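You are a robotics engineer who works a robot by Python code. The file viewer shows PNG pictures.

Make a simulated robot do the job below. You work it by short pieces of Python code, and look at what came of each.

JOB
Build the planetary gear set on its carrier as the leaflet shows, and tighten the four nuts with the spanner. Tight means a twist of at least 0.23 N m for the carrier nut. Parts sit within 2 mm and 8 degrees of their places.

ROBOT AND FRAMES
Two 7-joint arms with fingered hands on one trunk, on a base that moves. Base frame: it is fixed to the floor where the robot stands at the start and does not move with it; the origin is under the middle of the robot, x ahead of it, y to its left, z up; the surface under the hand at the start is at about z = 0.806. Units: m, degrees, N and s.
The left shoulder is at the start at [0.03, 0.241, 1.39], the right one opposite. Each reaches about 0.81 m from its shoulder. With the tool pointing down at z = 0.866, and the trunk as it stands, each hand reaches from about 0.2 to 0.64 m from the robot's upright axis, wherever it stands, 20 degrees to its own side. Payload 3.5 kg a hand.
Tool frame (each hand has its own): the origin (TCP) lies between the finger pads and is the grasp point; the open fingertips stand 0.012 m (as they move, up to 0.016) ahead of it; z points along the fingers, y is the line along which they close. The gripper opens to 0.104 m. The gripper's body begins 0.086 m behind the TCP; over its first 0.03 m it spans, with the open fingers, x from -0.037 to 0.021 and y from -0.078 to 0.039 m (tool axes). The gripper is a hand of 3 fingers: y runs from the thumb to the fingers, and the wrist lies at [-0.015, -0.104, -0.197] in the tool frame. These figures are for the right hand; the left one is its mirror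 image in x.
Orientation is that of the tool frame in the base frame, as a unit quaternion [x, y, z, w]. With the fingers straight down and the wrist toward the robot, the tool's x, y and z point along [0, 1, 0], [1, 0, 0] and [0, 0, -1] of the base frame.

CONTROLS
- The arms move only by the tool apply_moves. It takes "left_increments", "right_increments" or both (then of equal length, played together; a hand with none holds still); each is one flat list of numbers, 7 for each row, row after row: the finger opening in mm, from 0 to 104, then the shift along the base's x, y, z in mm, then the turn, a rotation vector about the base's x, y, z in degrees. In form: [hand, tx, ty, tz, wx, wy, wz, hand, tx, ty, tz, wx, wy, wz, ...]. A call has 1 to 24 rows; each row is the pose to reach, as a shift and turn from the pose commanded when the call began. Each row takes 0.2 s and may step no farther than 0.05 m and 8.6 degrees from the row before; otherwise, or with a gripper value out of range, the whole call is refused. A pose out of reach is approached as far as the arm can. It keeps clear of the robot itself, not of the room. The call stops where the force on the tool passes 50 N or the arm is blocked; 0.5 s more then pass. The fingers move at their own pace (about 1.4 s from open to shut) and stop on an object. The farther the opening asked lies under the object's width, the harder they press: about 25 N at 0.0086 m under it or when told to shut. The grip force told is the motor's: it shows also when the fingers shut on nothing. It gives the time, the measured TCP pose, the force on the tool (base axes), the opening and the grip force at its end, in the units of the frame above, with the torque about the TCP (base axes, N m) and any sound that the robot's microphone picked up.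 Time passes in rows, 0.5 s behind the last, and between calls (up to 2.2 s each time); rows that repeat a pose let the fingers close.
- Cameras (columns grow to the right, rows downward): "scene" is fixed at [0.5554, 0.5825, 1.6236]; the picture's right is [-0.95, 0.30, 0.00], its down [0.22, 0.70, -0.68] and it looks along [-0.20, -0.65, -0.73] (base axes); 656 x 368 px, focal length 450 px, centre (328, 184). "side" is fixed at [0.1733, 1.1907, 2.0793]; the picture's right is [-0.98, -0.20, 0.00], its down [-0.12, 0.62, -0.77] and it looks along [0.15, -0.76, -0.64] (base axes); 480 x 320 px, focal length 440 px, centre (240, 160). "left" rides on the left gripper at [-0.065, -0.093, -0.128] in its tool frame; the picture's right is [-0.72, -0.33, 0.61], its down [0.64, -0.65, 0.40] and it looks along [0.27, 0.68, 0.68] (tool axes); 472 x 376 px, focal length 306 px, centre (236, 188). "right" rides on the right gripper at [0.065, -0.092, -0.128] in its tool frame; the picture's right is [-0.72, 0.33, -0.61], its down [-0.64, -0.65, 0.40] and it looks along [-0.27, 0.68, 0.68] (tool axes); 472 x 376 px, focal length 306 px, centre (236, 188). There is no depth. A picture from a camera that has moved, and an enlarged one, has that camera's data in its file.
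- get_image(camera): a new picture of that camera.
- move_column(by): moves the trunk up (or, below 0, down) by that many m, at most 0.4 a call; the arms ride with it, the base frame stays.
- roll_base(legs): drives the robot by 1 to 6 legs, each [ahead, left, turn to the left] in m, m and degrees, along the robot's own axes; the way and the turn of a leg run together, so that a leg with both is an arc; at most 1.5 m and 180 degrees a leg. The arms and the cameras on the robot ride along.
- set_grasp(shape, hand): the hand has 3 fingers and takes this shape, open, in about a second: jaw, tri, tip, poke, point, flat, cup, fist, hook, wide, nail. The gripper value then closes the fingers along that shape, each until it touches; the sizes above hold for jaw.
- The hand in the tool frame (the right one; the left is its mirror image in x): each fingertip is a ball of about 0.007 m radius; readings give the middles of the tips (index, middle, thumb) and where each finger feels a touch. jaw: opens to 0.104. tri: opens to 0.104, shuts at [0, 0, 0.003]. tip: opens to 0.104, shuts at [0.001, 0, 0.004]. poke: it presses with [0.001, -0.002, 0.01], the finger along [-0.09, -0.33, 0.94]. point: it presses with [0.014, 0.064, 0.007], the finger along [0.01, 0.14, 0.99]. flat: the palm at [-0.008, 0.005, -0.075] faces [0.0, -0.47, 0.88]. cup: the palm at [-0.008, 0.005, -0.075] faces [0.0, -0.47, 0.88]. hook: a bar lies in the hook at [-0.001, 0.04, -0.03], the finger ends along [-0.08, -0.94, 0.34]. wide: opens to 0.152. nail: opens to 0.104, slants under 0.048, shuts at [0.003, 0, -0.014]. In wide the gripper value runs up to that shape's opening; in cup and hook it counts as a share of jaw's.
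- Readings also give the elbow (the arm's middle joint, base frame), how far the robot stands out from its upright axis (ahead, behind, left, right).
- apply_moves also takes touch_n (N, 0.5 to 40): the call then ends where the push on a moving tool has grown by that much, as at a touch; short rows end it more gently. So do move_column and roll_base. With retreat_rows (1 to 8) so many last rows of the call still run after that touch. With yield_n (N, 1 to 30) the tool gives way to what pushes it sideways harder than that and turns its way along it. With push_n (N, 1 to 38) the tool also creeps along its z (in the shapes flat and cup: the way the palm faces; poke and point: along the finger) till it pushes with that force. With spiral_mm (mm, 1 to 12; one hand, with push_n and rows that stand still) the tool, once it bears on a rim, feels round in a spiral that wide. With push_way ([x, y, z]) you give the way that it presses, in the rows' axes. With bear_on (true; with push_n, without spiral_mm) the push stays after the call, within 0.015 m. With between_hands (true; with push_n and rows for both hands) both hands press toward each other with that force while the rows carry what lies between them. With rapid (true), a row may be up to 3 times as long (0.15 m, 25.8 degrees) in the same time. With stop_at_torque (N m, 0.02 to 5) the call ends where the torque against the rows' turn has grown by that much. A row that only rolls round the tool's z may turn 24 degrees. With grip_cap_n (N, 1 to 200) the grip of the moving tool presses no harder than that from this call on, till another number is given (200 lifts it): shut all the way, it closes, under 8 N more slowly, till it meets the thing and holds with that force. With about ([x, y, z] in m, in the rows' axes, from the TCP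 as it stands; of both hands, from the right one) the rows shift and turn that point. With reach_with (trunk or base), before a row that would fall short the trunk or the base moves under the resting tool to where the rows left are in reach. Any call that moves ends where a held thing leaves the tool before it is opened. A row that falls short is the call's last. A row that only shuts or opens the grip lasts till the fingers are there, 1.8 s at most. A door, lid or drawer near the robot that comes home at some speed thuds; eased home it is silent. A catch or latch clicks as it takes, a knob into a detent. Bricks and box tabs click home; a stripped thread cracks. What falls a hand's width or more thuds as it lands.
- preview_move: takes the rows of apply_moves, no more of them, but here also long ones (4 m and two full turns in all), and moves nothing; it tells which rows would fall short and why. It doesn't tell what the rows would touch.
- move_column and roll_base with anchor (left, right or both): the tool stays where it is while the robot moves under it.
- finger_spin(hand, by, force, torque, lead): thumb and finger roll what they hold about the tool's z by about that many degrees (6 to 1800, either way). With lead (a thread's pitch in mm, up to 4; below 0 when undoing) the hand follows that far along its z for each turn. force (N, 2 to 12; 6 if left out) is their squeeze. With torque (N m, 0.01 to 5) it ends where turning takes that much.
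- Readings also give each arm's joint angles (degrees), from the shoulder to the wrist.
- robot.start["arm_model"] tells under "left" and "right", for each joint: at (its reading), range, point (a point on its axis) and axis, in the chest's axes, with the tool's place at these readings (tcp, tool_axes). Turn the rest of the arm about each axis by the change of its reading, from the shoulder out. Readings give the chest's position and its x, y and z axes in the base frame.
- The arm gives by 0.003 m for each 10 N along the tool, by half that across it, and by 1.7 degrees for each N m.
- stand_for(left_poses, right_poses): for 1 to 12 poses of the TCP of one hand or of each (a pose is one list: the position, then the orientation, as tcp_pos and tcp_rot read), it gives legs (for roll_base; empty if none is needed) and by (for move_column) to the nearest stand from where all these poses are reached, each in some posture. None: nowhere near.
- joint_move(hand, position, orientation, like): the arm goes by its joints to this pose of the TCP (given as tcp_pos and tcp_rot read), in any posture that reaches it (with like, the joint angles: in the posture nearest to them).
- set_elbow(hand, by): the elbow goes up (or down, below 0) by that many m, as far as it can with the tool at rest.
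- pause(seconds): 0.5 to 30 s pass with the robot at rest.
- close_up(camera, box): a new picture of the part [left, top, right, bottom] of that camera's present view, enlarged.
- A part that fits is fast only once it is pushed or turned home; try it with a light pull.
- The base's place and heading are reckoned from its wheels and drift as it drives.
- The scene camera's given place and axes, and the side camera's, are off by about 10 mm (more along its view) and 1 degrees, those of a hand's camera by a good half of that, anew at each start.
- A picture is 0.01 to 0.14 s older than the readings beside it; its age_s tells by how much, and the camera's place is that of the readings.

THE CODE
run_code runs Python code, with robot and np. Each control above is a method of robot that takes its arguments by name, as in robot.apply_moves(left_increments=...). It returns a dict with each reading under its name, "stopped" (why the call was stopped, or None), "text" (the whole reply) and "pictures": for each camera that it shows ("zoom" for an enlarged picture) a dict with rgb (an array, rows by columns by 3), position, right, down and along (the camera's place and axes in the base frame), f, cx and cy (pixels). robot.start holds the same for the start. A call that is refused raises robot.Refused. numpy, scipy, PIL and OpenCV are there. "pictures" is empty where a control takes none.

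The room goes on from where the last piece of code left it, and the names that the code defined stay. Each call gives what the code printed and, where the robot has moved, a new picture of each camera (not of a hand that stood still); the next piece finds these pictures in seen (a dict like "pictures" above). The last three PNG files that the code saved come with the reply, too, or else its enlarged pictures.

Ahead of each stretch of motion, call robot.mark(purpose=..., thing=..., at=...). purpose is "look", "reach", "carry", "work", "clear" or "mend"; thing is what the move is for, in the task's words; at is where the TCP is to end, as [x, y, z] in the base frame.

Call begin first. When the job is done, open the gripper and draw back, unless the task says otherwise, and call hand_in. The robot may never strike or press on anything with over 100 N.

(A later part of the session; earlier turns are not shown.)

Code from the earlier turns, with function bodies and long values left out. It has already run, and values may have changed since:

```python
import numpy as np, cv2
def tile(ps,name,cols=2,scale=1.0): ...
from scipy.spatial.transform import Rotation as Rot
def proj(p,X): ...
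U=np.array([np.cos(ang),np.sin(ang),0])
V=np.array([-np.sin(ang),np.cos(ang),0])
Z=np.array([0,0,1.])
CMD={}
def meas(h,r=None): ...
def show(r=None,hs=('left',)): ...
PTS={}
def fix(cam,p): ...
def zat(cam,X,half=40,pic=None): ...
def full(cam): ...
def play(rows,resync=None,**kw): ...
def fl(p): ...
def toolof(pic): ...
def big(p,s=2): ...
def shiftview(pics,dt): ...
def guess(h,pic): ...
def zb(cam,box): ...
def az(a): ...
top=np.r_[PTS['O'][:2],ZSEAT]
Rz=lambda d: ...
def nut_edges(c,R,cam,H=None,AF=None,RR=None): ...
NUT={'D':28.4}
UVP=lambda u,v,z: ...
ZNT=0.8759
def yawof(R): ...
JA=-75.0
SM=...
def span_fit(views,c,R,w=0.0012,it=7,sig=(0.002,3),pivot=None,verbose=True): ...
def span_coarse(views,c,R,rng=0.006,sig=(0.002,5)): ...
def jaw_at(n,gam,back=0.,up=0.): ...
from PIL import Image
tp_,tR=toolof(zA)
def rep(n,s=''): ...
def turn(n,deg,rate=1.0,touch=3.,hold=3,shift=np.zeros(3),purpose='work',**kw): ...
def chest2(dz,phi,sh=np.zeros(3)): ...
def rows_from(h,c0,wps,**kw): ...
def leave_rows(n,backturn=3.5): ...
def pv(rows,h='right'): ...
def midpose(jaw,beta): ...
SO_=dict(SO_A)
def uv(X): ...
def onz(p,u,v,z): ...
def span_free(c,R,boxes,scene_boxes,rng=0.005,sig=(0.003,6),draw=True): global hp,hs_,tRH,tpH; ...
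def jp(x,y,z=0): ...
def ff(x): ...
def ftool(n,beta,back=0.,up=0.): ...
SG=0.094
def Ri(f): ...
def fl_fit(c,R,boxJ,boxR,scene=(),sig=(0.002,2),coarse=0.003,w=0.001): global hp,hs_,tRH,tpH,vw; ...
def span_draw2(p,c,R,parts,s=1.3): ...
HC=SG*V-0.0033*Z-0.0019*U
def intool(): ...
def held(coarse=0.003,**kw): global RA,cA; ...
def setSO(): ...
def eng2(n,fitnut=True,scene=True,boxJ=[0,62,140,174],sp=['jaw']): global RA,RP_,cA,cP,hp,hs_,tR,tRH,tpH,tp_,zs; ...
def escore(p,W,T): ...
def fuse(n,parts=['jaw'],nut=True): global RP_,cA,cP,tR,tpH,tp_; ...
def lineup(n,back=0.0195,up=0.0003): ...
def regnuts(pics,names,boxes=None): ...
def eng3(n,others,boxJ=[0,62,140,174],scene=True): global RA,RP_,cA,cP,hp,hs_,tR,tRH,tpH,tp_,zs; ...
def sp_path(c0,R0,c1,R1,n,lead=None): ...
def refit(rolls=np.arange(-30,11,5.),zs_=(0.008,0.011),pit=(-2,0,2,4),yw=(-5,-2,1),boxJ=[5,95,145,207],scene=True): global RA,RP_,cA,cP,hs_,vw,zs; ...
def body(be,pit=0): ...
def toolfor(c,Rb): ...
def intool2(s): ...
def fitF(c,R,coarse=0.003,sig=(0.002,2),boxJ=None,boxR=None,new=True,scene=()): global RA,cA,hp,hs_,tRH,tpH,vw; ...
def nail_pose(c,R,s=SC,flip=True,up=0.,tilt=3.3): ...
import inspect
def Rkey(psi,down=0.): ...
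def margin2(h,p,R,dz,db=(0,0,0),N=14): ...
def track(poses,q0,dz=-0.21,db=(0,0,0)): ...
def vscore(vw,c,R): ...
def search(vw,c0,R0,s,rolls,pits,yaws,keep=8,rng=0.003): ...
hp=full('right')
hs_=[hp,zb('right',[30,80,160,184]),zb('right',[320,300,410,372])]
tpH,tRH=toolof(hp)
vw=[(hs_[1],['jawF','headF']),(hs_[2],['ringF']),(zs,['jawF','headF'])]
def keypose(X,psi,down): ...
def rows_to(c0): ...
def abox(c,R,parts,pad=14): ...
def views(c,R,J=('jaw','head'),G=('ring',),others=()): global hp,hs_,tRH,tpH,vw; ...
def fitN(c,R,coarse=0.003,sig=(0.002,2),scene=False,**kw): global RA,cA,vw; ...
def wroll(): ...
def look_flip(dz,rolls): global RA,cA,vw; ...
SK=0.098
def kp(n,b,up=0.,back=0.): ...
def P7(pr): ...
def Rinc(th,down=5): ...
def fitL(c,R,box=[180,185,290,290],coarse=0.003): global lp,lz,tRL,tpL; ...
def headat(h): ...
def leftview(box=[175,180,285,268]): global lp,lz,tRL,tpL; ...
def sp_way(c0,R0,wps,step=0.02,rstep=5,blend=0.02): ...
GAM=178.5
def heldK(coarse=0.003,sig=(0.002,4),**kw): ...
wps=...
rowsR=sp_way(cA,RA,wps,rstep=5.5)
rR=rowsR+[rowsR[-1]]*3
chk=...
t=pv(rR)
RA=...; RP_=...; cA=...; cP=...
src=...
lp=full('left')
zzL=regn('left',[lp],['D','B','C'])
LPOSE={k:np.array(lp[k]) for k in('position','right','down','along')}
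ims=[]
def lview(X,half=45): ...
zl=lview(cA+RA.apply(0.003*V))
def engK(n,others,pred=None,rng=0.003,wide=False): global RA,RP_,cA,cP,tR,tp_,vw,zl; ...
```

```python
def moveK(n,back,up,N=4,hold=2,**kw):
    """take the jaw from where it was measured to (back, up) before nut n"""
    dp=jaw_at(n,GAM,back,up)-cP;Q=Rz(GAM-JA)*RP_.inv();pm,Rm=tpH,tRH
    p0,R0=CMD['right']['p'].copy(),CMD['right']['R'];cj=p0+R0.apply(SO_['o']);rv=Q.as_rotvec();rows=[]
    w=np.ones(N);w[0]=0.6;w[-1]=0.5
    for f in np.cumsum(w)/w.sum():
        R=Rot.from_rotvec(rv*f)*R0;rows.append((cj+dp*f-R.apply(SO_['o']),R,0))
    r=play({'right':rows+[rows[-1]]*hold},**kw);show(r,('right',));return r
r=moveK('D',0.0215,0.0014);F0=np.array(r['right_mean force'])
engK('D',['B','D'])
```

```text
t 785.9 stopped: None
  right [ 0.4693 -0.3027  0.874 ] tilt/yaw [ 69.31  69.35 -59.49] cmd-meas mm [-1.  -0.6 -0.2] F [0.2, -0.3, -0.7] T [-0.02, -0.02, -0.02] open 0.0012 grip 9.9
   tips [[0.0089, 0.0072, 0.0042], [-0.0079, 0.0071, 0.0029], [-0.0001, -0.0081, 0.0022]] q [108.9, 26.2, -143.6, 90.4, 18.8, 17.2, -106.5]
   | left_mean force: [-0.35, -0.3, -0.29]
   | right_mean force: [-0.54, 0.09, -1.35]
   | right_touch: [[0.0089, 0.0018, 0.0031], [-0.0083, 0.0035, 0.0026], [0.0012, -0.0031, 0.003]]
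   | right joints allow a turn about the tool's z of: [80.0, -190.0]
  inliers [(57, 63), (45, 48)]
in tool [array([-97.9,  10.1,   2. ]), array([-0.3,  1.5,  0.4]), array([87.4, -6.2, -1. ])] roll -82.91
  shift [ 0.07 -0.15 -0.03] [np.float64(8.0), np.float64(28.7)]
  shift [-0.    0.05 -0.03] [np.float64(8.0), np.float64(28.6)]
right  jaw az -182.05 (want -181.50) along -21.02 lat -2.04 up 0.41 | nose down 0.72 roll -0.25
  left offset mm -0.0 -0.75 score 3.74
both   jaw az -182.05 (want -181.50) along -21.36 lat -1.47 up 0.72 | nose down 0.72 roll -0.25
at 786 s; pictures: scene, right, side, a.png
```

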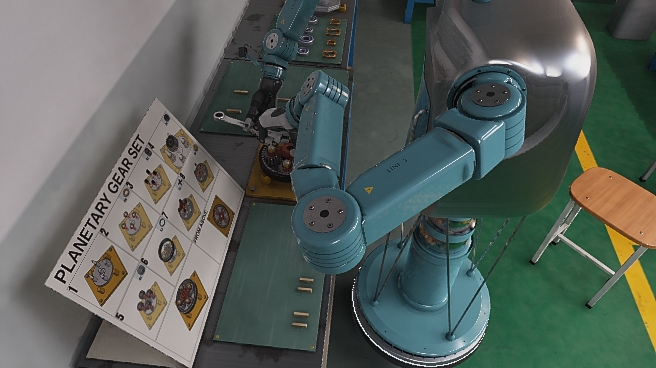

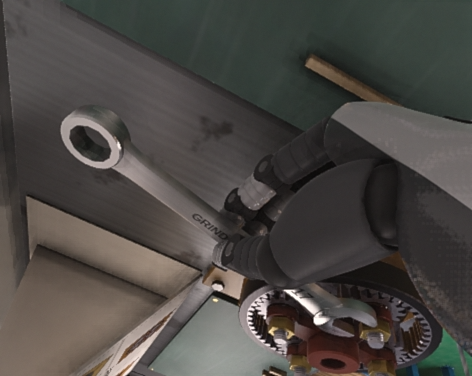

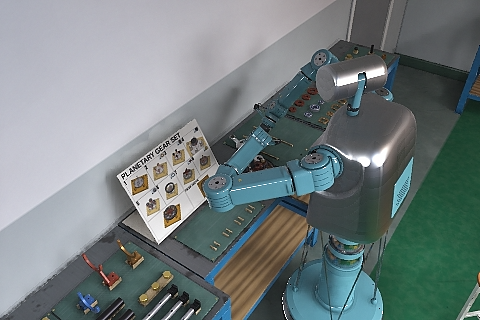

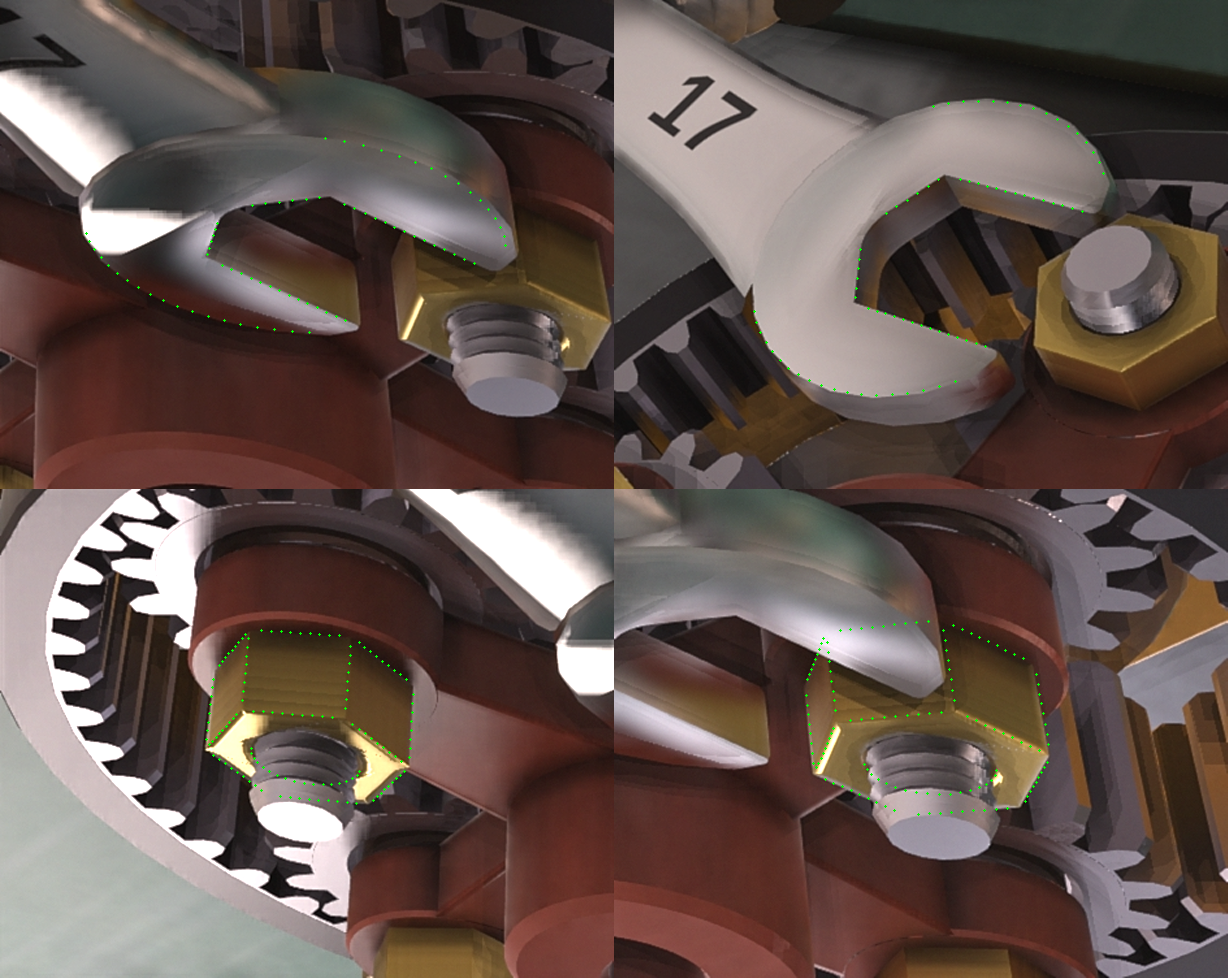

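```python
def slideK(n,way=((0.0205,0.0018),(0.0195,0.0018),(0.0175,0.0017),(0.015,0.0015),(0.012,0.0013),(0.009,0.0011),(0.006,0.001),(0.003,0.0009),(0.001,0.0008),(0.0,0.0008)),hold=2,touch=3.):
    Q=Rz(GAM-JA)*RP_.inv();p0,R0=CMD['right']['p'].copy(),CMD['right']['R'];cj=p0+R0.apply(SO_['o']);R=Q*R0
    rows=[(cj+jaw_at(n,GAM,b,u)-cP-R.apply(SO_['o']),R,0) for b,u in way]
    robot.mark(purpose='carry',thing='spanner onto carrier nut '+n,at=fl(rows[-1][0]))
    r=play({'right':rows+[rows[-1]]*hold},touch_n=touch);show(r,('right',));return r
cP=cP+0.0002*az(GAM-90)
r=slideK('D');engK('D',['B'],wide=True)
```

```text
t 788.6 stopped: None
  right [ 0.4505 -0.2958  0.8732] tilt/yaw [ 68.91  69.67 -59.56] cmd-meas mm [-1.6  1.1 -0.6] F [0.8, -1.1, -1.5] T [0.0, 0.03, -0.03] open 0.0 grip 10.3
   tips [[0.0085, 0.0067, 0.0038], [-0.0088, 0.0071, 0.0025], [0.0009, -0.0061, 0.0033]] q [109.3, 28.3, -143.3, 95.4, 17.8, 14.2, -107.2]
   | left_mean force: [0.23, -0.16, -0.07]
   | right_mean force: [1.22, -0.56, -1.41]
   | right_touch: [[0.0089, 0.0018, 0.0042], [-0.0093, 0.0042, 0.0024], [0.0008, -0.0023, 0.0032]]
   | right joints allow a turn about the tool's z of: [110.0, -210.0]
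score 5.83
in tool [array([-97.5,  10. ,   2.6]), array([0.1, 1.8, 0.4]), array([87.8, -5.5, -1.6])] roll -82.42
  shift [-0.05 -0.05 -0.1 ] [np.float64(8.6)]
  shift [-0.  0.  0.] [np.float64(8.5)]
right  jaw az -182.02 (want -181.50) along -0.87 lat -0.74 up -0.52 | nose down 0.13 roll 0.15
  left offset mm 0.15 -0.6 score 3.04
both   jaw az -182.02 (want -181.50) along -1.05 lat -0.26 up -0.29 | nose down 0.13 roll 0.15
at 789 s; pictures: scene, right, side, a.png
```

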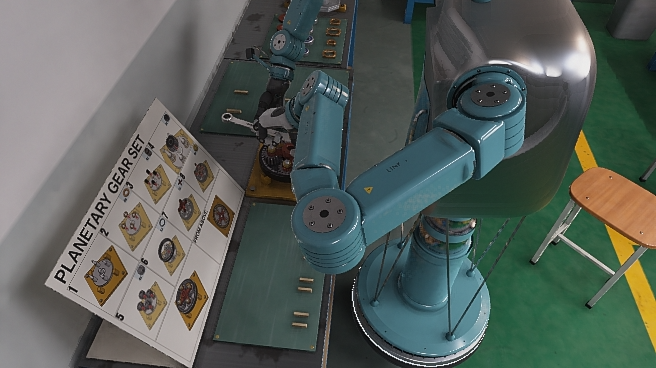

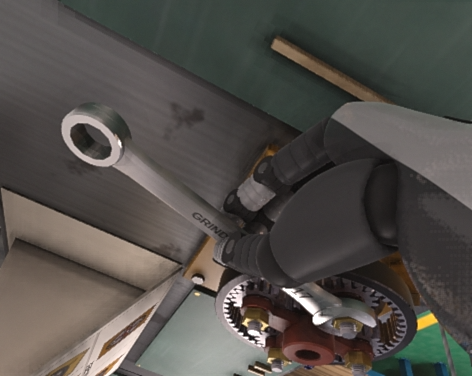

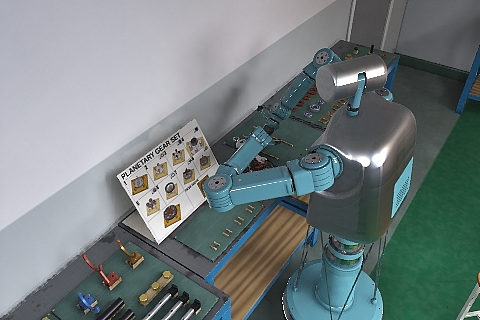

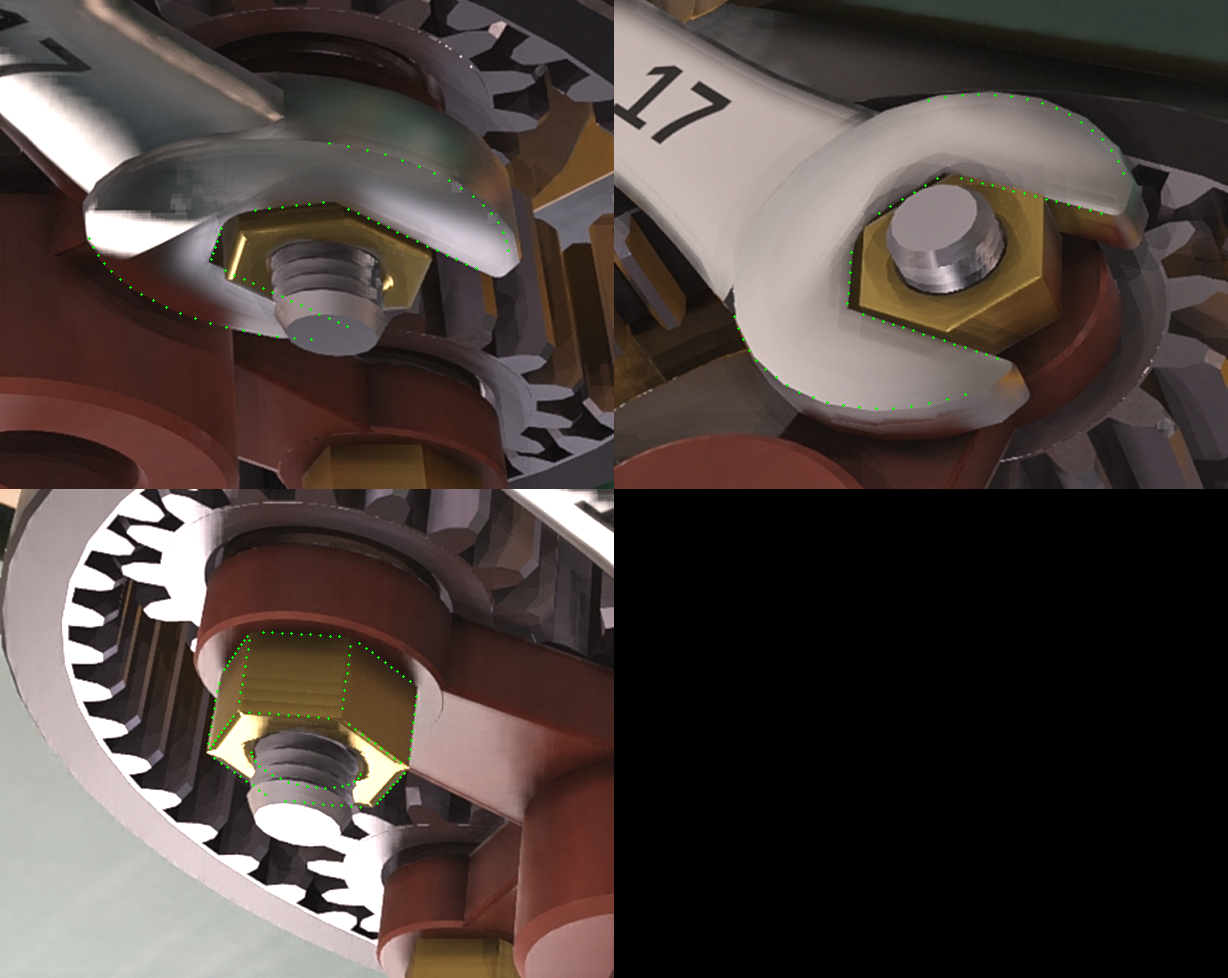

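```python
F0=np.array([0,0,-1.45])
r=turn('D',-30,rate=1.5,touch=4.,hold=3)
def nutphase(n,guess_):
    XN=np.r_[PTS[n][:2],ZNT];z=lview(XN,38);q=fix('left',z);best=[]
    for a in np.arange(guess_-12,guess_+12,0.25):
        P,T,K=nut_edges(XN,Rz(a),q['position']);m=np.isin(K,(0,));best.append((escore(z,XN+Rz(a).apply(P[m]),Rz(a).apply(T[m])),a))
    s,a=max(best);P,T,K=nut_edges(XN,Rz(a),q['position']);m=np.isin(K,(0,));im=np.clip(big(z,1.5)*1.5,0,255).astype(np.uint8).copy()
    for x in proj(q,XN+Rz(a).apply(P[m])): cv2.circle(im,(int(x[0]*1.5),int(x[1]*1.5)),1,(0,255,0),-1)
    Image.fromarray(im).save('b.png');print('nut',n,'phase',a,'score',round(s,2));return a
engK('D',[],wide=True);a=nutphase('D',28.5-26)
```

```text
t 793.3 stopped: None
  right [ 0.4099 -0.3241  0.8736] tilt/yaw [ 69.13  69.6  -89.09] cmd-meas mm [-1.9  0.2 -1. ] F [3.4, -1.6, -1.3] T [-0.05, -0.03, -0.02] open 0.0 grip 9.9
   tips [[0.0085, 0.0067, 0.0038], [-0.0082, 0.0067, 0.0025], [0.0009, -0.0062, 0.0032]] q [96.7, 45.7, -126.1, 119.8, 14.1, -28.4, -99.5]
   | left_mean force: [0.22, 0.35, 0.16]
   | right_mean force: [3.5, -1.61, -1.36]
   | right_touch: [[0.0085, 0.0029, 0.0044], [-0.0091, 0.0043, 0.0013], [-0.0001, -0.0016, 0.0023]]
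   | right joints allow a turn about the tool's z of: [300.0, -140.0]
twist about nut 0.241 N m (Tz -0.02) | F tangential 2.67 radial 2.78 vertical 0.09 | lever 0.0980
score 5.91
in tool [array([-97.5,  10.1,   1.2]), array([0.1, 1.7, 1. ]), array([87.8, -5.8,  0.8])] roll -81.95
right  jaw az -210.80 (want -181.50) along -0.17 lat -0.49 up -0.06 | nose down 0.39 roll 0.81
  left offset mm 0.3 -0.75 score 3.45
both   jaw az -210.80 (want -181.50) along -0.55 lat 0.10 up 0.25 | nose down 0.39 roll 0.81
nut D phase 8.25 score 2.73
at 793 s; pictures: scene, right, side, a.png, b.png
```

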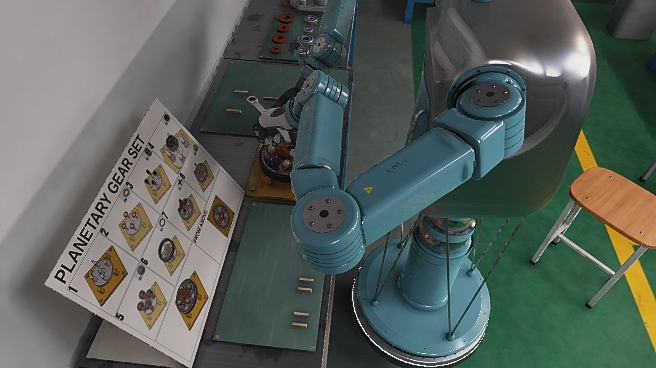

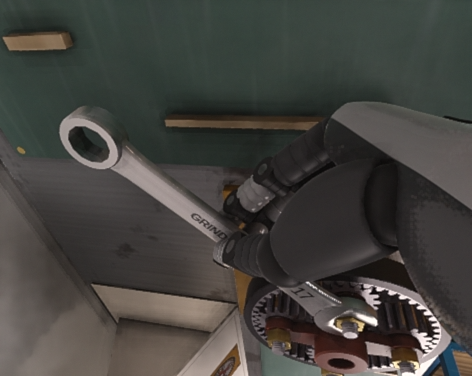

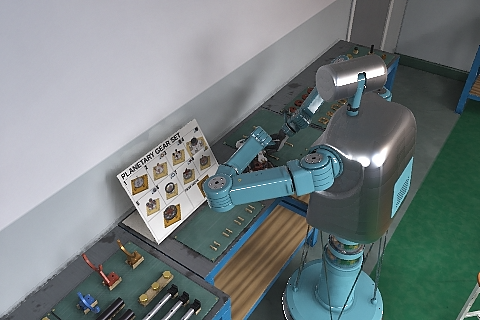

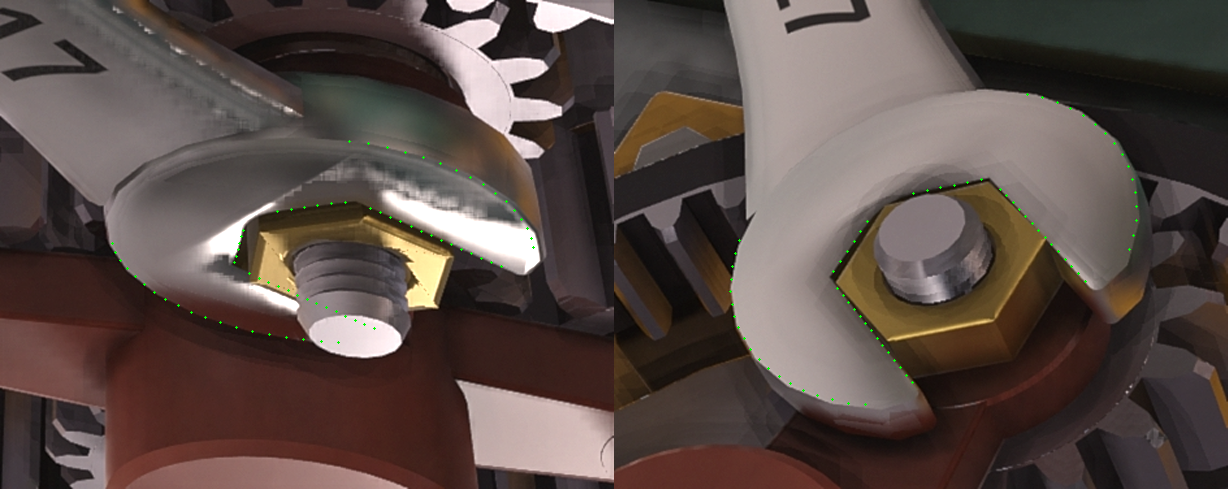

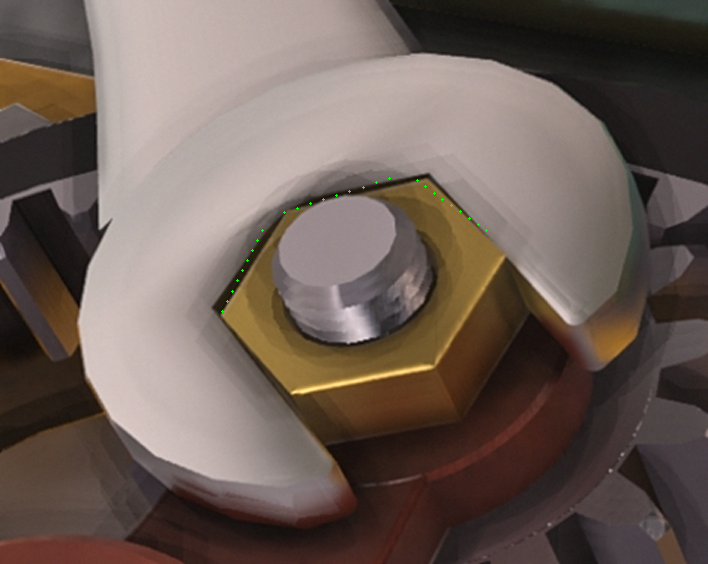

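```python
r=turn('D',-18,rate=1.5,touch=4.,hold=4,shift=0.0011*az(313.5))
def nutphase(n,guess_):
    XN=np.r_[PTS[n][:2],ZNT];z=lview(XN,38);q=fix('left',z);best=[]
    for a in np.arange(guess_-12,guess_+12,0.25):
        P,T,K=nut_edges(XN,Rz(a),q['position']);m=np.isin(K,(0,1,2))&(np.hypot(P@U,P@V)>0.008)&(np.abs(P[:,2])<0.0008);best.append((escore(z,XN+Rz(a).apply(P[m]),Rz(a).apply(T[m])),a))
    s,a=max(best);P,T,K=nut_edges(XN,Rz(a),q['position']);m=np.isin(K,(0,1,2))&(np.hypot(P@U,P@V)>0.008)&(np.abs(P[:,2])<0.0008);im=np.clip(big(z,1.5)*1.5,0,255).astype(np.uint8).copy()
    for x in proj(q,XN+Rz(a).apply(P[m])): cv2.circle(im,(int(x[0]*1.5),int(x[1]*1.5)),1,(0,255,0),-1)
    Image.fromarray(im).save('b.png');print('nut',n,'phase',a,'score',round(s,2));return a
engK('D',[],wide=True);a=nutphase('D',28.5-44)
```

```text
t 796.7 stopped: None
  right [ 0.3802 -0.3321  0.8737] tilt/yaw [  69.33   69.75 -107.12] cmd-meas mm [-2.   1.  -1.1] F [3.9, -0.4, -1.6] T [0.01, -0.04, -0.01] open 0.0 grip 10.0
   tips [[0.009, 0.005, 0.0041], [-0.01, 0.0065, 0.0036], [0.0009, -0.0062, 0.0032]] q [86.6, 46.0, -118.6, 129.9, 7.1, -55.3, -86.0]
   | left_mean force: [-0.13, -0.38, -0.37]
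   | right_mean force: [3.58, -0.97, -1.62]
   | right_touch: [[0.008, 0.002, 0.0042], [-0.01, 0.0037, 0.0031], [0.0006, -0.0035, 0.0029]]
   | right joints allow a turn about the tool's z of: [320.0, -80.0]
twist about nut 0.339 N m (Tz -0.01) | F tangential 3.51 radial 1.19 vertical -0.17 | lever 0.0994
score 6.12
in tool [array([-98. ,  10.8,   0.9]), array([-0.4,  1.5,  1.6]), array([87.2, -6.8,  2.3])] roll -82.0
right  jaw az -228.24 (want -241.50) along -0.76 lat -0.24 up -0.40 | nose down 0.87 roll 0.80
  left offset mm 0.45 -0.45 score 3.4
both   jaw az -228.24 (want -241.50) along -1.00 lat 0.25 up -0.23 | nose down 0.87 roll 0.80
nut D phase -9.75 score 2.18
at 797 s; pictures: scene, right, side, a.png, b.png
```

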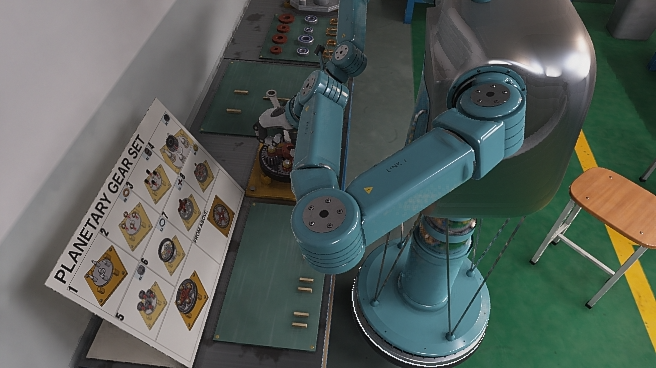

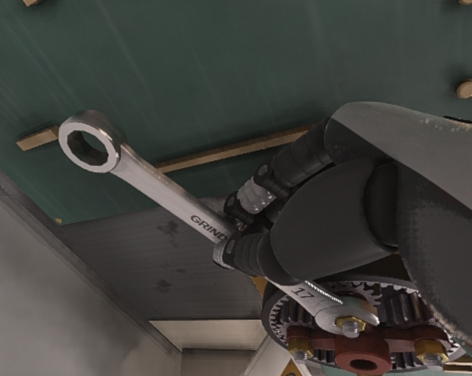

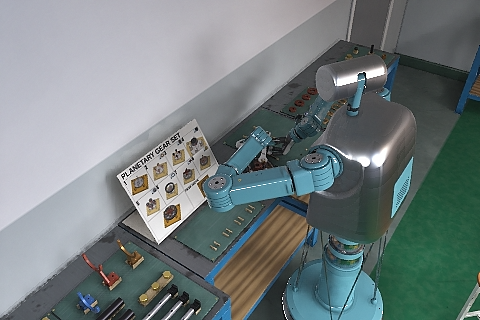

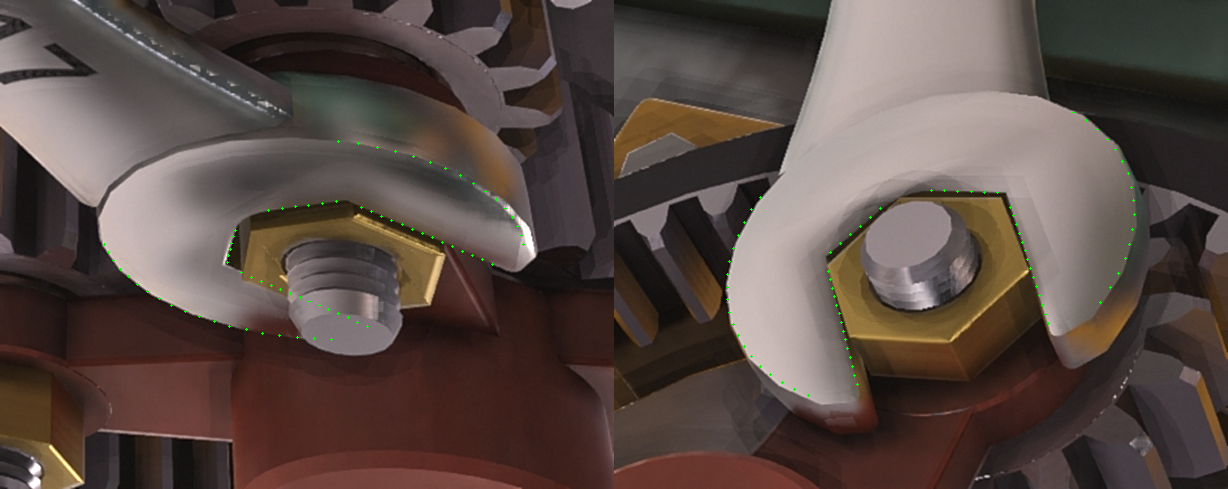

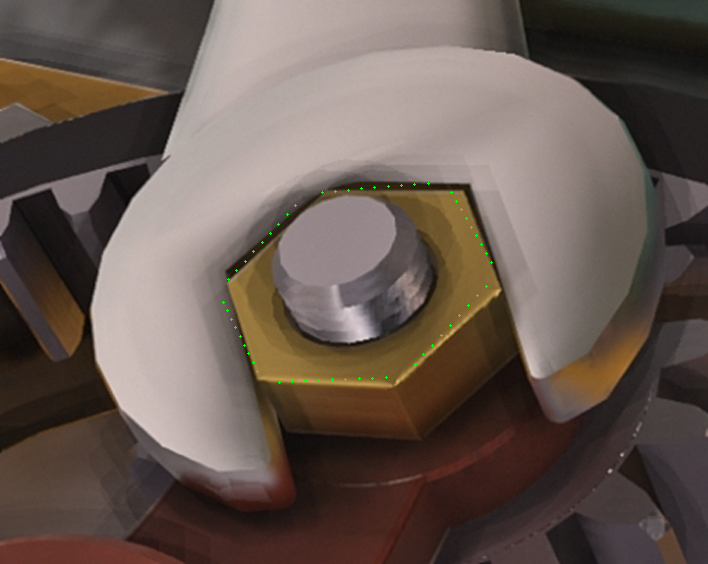

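```python
NUT['D']=44.5
def leaveK(n,backturn=3.7):
    g=yawof(RP_)+JA+2.4;p0,R0=CMD['right']['p'].copy(),CMD['right']['R'];c=PTS[n].copy();c[2]=p0[2];rows=[]
    for f in(0.5,1,1):
        Q=Rz(backturn*f);rows.append((c+Q.apply(p0-c),Q*R0,0))
    p1,R1,_=rows[-1]
    for b,u in((0.003,0),(0.007,0.0005),(0.012,0.001),(0.018,0.002),(0.023,0.003)): rows.append((p1-b*az(g)+u*Z,R1,0))
    robot.mark(purpose='clear',thing='spanner off carrier nut '+n,at=fl(rows[-1][0]))
    r=play({'right':rows},touch_n=8);show(r,('right',));return r
r=leaveK('D')
e=heldK(coarse=0.005);setSO();cP,RP_=cA,RA;rep('D')
GAM=158.4
wps=[(UVP(0.476,-0.033,0.881),body(308)),(UVP(0.504,-0.010,0.881),body(319)),(jaw_at('B',GAM,0.028,0.004),body(323.4))]
CMD['right'].update(p=tpH.copy(),R=tRH)
rR=sp_way(cA,RA,wps,step=0.014,rstep=4,blend=0.015);rR+=[rR[-1]]*3;t=pv(rR);print(len(rR),t)
if not r['stopped'] and t.startswith('every row') and abs(e[2]-1.6)<1.5:
    robot.mark(purpose='carry',thing='spanner onto carrier nut B',at=fl(toolfor(jaw_at('B',GAM),body(323.4))[0]))
    r=play({'right':rR});show(r,('right',))
    lp=full('left');shiftview([lp],guess('left',lp)-toolof(lp)[0]);regn('left',[lp],['D','B','C']);LPOSE={k:np.array(lp[k]) for k in('position','right','down','along')}
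    engK('B',['D','B'],wide=True)
```

```text
t 798.9 stopped: None
  right [ 0.3915 -0.3507  0.8764] tilt/yaw [  69.52   69.66 -103.14] cmd-meas mm [ 1.  -1.5 -0.8] F [0.7, 0.3, -1.7] T [-0.03, -0.02, 0.02] open 0.0 grip 9.8
   tips [[0.0084, 0.0032, 0.0022], [-0.0085, 0.0067, 0.003], [-0.0006, -0.0045, 0.002]] q [90.6, 49.4, -120.4, 126.2, 10.1, -44.7, -91.1]
   | right_touch: [[0.0081, 0.001, 0.0032], [-0.0089, 0.0044, 0.0034], [-0.0006, -0.0024, 0.0028]]
   | right joints allow a turn about the tool's z of: [310.0, -130.0]
  inliers [(25, 36), (46, 55)]
in tool [array([-98. ,  17.8,  -0.4]), array([-1.7, -0.1, -3.5]), array([ 84.7, -16.2,  -6.3])] roll -83.31
 jaw az -226.05 (want -225.50) along -20.22 lat 3.39 up -4.27 | nose down 5.57 roll -1.81
12 every row is in reach
right fingertips at the last pose, as now bent (base frame): [[0.514, -0.32, 0.869], [0.505, -0.305, 0.869], [0.51, -0.313, 0.878]]
at 799 s; pictures: scene, right, side, a.png
```

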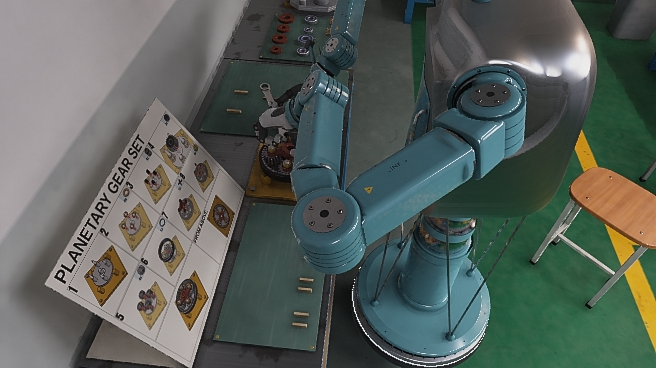

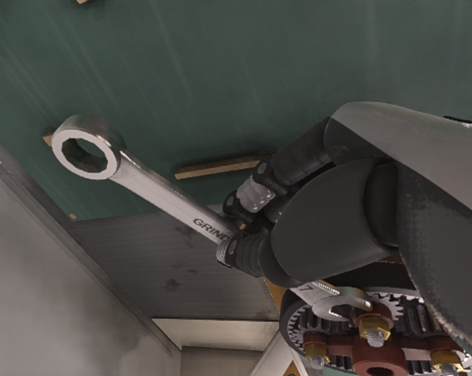

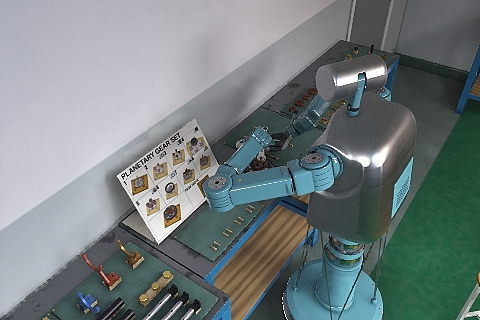

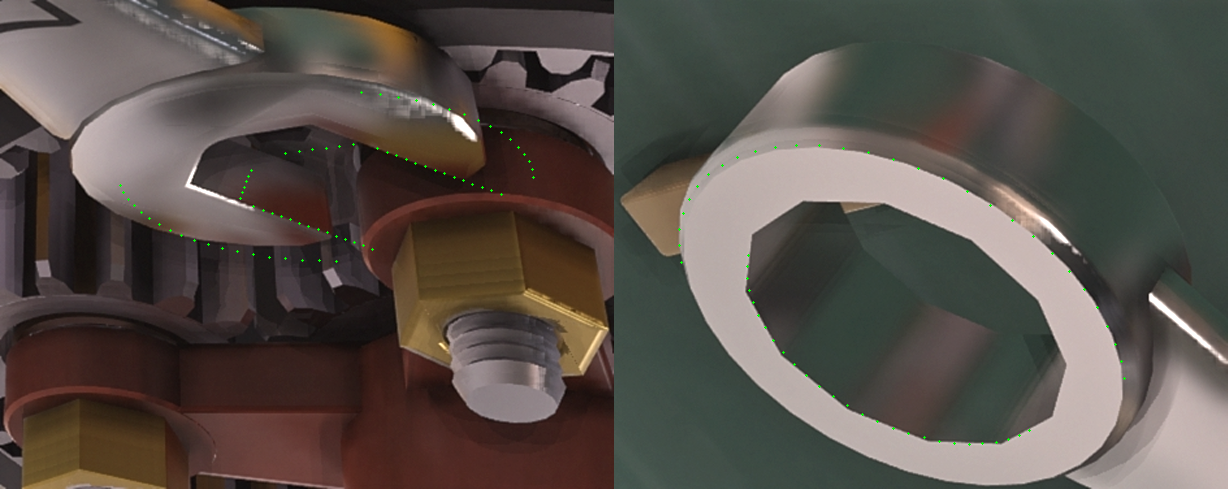

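```python
lp=full('left');shiftview([lp],guess('left',lp)-toolof(lp)[0]);regn('left',[lp],['D','B','C']);LPOSE={k:np.array(lp[k]) for k in('position','right','down','along')}
Rk=tRH*Rkey(180,8).inv();c0=tpH+tRH.apply([-0.0004,0.0015,0.0016])-Rk.apply(HC+(SK-SG)*V)
Rp_=Rk*Rot.from_rotvec(np.radians(11)*U);c1=tpH+tRH.apply([-0.0004,0.0015,0.0016])-Rp_.apply(HC+(SK-SG)*V)
views(c1,Rp_)
cA,RA=search(vw,c0,Rk,SK,(-8,-4,0,4,8),np.arange(7,16,1.),(-4,-2,0,2,4));intool2(SK);cP,RP_=cA,RA;rep('D')
zl=lview(cA+RA.apply(0.02*V),70);zl2=lview(tpH,50)
tile([span_draw2(z,cA,RA,pp,1.3) for z,pp in vw+[(zl,['jawF','headF'])]]+[np.clip(big(zl2,1.3)*1.5,0,255).astype(np.uint8)],'a.png',cols=2)
for s in(-0.013,0,0.019,0.03,0.04): X=cA+RA.apply(HC+(s-SG)*V);print(s,X[2].round(4),np.linalg.norm((X-top)[:2]).round(4))
```

```text
shift [ 0.18 -0.16 -0.18] [np.float64(44.8), np.float64(8.2), np.float64(20.1)]
  shift [ 0. -0. -0.] [np.float64(44.8), np.float64(8.2), np.float64(20.1)]
score 6.97
in tool [array([-97.3,  20. ,   5.3]), array([-1.2,  1.8,  0.6]), array([ 85.2, -14.7,  -3.7])] roll -81.37
 jaw az -226.76 (want -225.50) along -21.92 lat -1.89 up -7.27 | nose down 6.38 roll -0.14
-0.013 0.863 0.0492
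0 0.8644 0.0618
0.019 0.8665 0.0805
0.03 0.8676 0.0913
0.04 0.8687 0.1012
at 799 s; pictures: a.png
```

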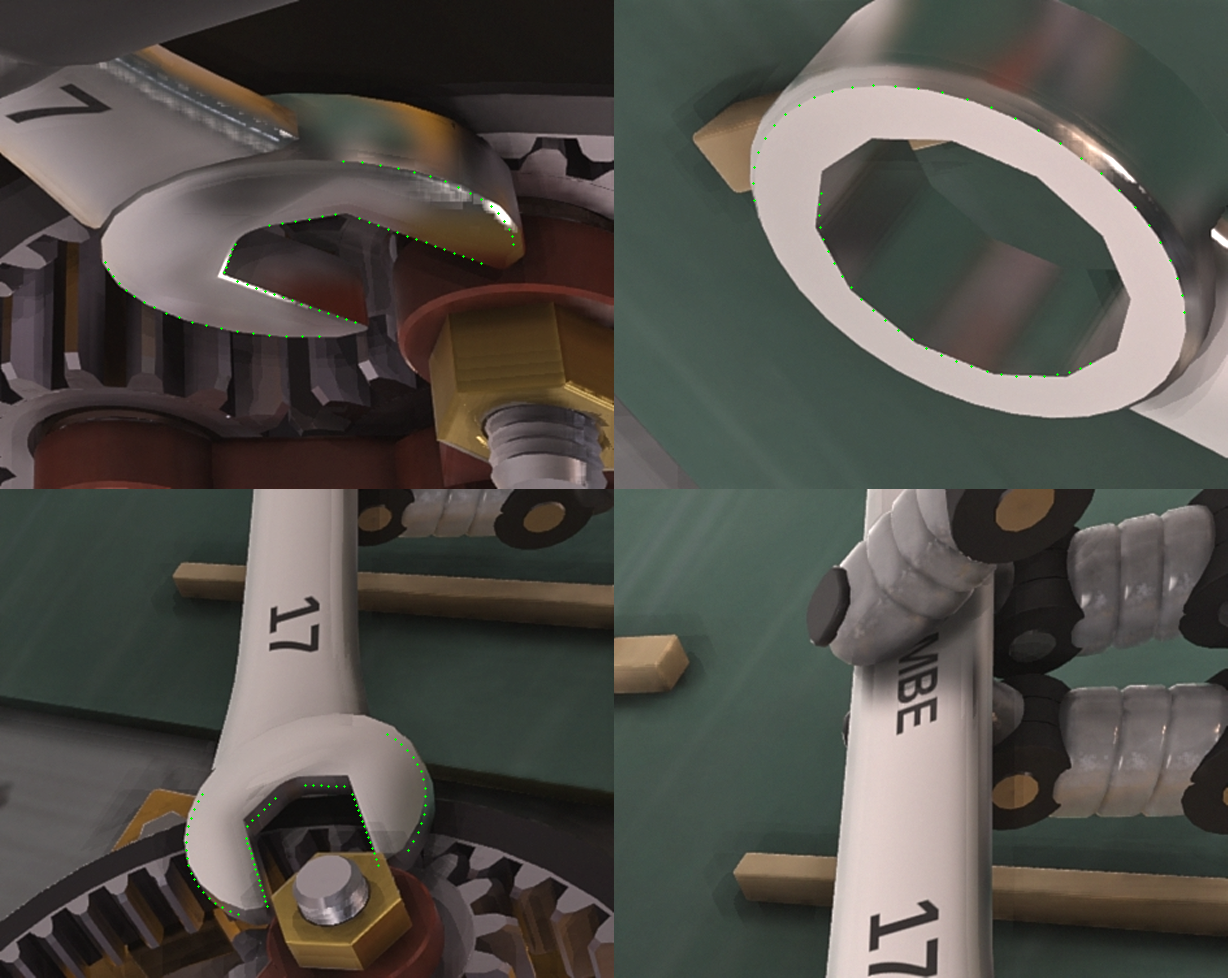

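```python
setSO();CMD['right'].update(p=tpH.copy(),R=tRH)
c1=cA+0.02*Z-0.005*az(134)+0.006*U;R1=body(302)
rR=sp_way(cA,RA,[(cA+0.009*Z-0.002*az(134),body(299,3)),(c1,R1)],step=0.006,rstep=2.5,blend=0.004);rR+=[rR[-1]]*4;print(len(rR),pv(rR))
robot.mark(purpose='carry',thing='spanner onto carrier nut B',at=fl(toolfor(jaw_at('B',GAM),body(323.4))[0]))
r=play({'right':rR});show(r,('right',))
def heldW(pits=np.arange(-4,7,1.)):
    global cA,RA,cP,RP_
    pm,Rm=meas('right');c0,R0=pm+Rm.apply(SO_['o']),Rm*SO_['R'];views(c0,R0)
    cA,RA=search(vw,c0,R0,SK,(-4,0,4),pits,(-3,-1.5,0,1.5,3));cP,RP_=cA,RA
    tile([span_draw2(z,cA,RA,pp,1.3) for z,pp in vw],'a.png',cols=2);return intool2(SK)
heldW();rep('D')
```

```text
10 every row is in reach
right fingertips at the last pose, as now bent (base frame): [[0.411, -0.367, 0.88], [0.407, -0.349, 0.88], [0.41, -0.358, 0.889]]
t 801.0 stopped: None
  right [ 0.4071 -0.3584  0.8861] tilt/yaw [  55.91   74.72 -112.31] cmd-meas mm [-1.3  0.  -0.2] F [0.0, 0.1, -0.8] T [-0.02, 0.03, -0.01] open 0.0 grip 9.8
   tips [[0.0081, 0.0039, 0.0035], [-0.0085, 0.0067, 0.003], [-0.0008, -0.003, 0.0024]] q [97.4, 50.7, -123.4, 121.6, 21.2, -30.4, -96.2]
   | left_mean force: [-0.08, -0.16, 0.04]
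   | right_mean force: [0.1, 0.29, -1.09]
   | right_touch: [[0.0083, 0.0018, 0.003], [-0.0105, 0.0059, 0.0026], [-0.0008, -0.0009, 0.0017]]
   | right joints allow a turn about the tool's z of: [290.0, -140.0]
score 6.84
in tool [array([-97.7,  20.4,   4.3]), array([-1.3,  3.1,  0.3]), array([ 85.3, -12.4,  -3.2])] roll -77.64
 jaw az -222.78 (want -225.50) along -32.10 lat -4.01 up 12.41 | nose down 0.40 roll 3.63
at 801 s; pictures: scene, right, side, a.png
```

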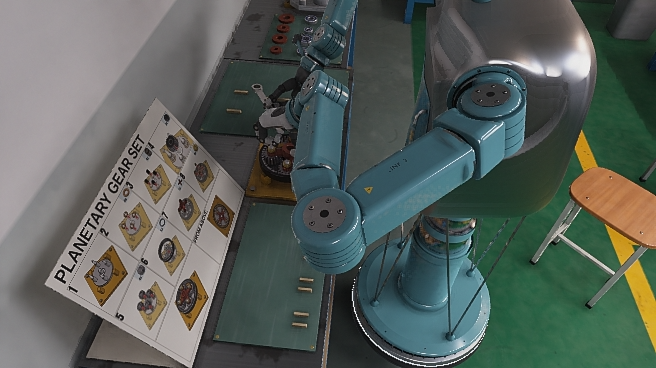

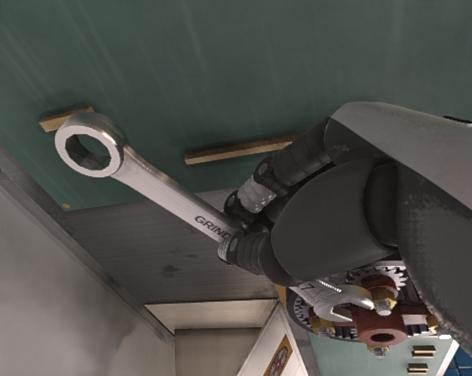

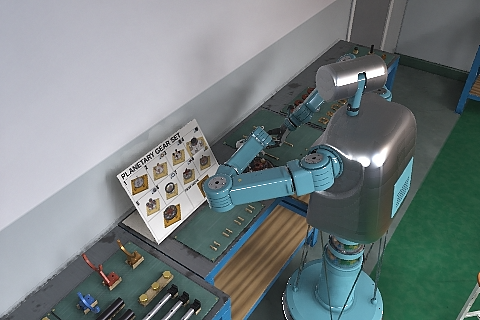

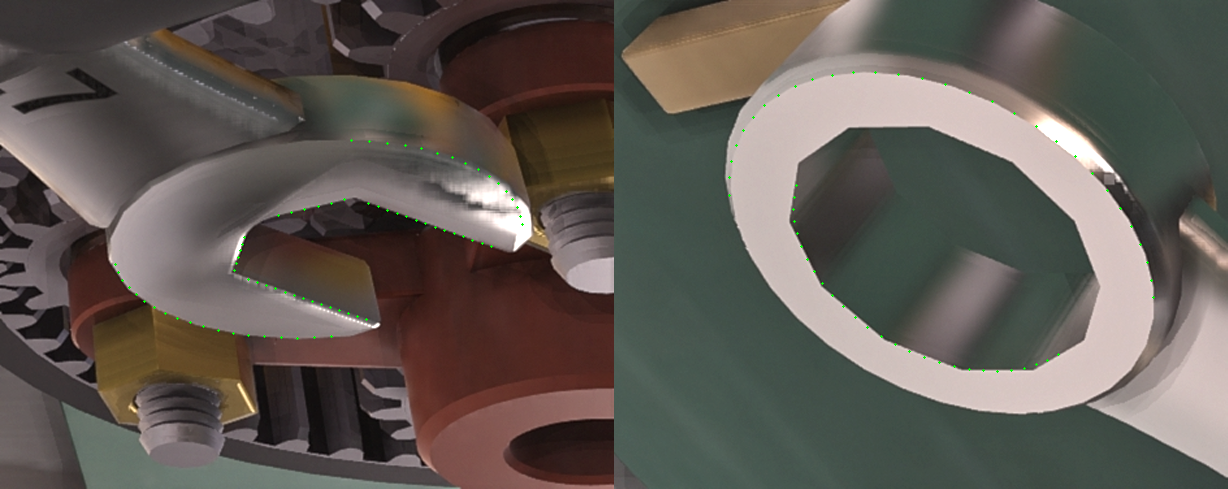

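```python
setSO();CMD['right'].update(p=tpH.copy(),R=tRH)
wps=[(UVP(0.482,-0.034,0.888),body(310)),(UVP(0.505,-0.010,0.887),body(319)),(jaw_at('B',GAM,0.029,0.009),body(323.4))]
rR=sp_way(cA,RA,wps,step=0.012,rstep=3.5,blend=0.015);rR+=[rR[-1]]*3;t=pv(rR);print(len(rR),t)
if t.startswith('every row'):
    r=play({'right':rR},grip_cap_n=8);show(r,('right',))
    lp=full('left');shiftview([lp],guess('left',lp)-toolof(lp)[0]);regn('left',[lp],['D','B','C']);LPOSE={k:np.array(lp[k]) for k in('position','right','down','along')}
    engK('B',[],wide=True)
    Image.fromarray(np.clip(big(lview(tpH,50),1.3)*1.5,0,255).astype(np.uint8)).save('b.png')
```

```text
12 every row is in reach
right fingertips at the last pose, as now bent (base frame): [[0.51, -0.321, 0.877], [0.501, -0.307, 0.877], [0.507, -0.314, 0.885]]
t 803.5 stopped: None
  right [ 0.505  -0.3148  0.8831] tilt/yaw [  46.6    72.55 -100.04] cmd-meas mm [-0.3 -1.6  0.3] F [0.2, -0.4, -1.2] T [-0.01, 0.0, -0.02] open 0.0 grip 8.3
   tips [[0.0093, 0.0044, 0.0045], [-0.0085, 0.0067, 0.003], [-0.001, -0.004, 0.0012]] q [114.7, 19.2, -147.4, 91.7, 32.6, 8.0, -93.3]
   | left_mean force: [-0.13, 0.01, 0.51]
   | right_mean force: [-0.08, -0.07, -1.48]
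   | right_touch: [[0.0086, 0.0013, 0.0029], [-0.0087, 0.0059, 0.0021], [0.0001, -0.0011, 0.0024]]
   | right joints allow a turn about the tool's z of: [280.0, -190.0]
  shift [ 0.13 -0.13 -0.61] [np.float64(44.8), np.float64(8.2), np.float64(20.0)]
  shift [-0.  0.  0.] [np.float64(44.8), np.float64(8.2), np.float64(20.0)]
score 4.77
in tool [array([-97.2,  19.9,   0.5]), array([-0.6,  2.9,  0.4]), array([ 86. , -12.4,   0.4])] roll -77.94
right  jaw az -199.28 (want -201.60) along -28.15 lat 4.58 up 11.75 | nose down -0.96 roll 0.37
  left offset mm 0.3 -0.6 score 4.37
both   jaw az -199.28 (want -201.60) along -28.39 lat 5.16 up 11.88 | nose down -0.96 roll 0.37
at 804 s; pictures: scene, right, side, a.png, b.png
```

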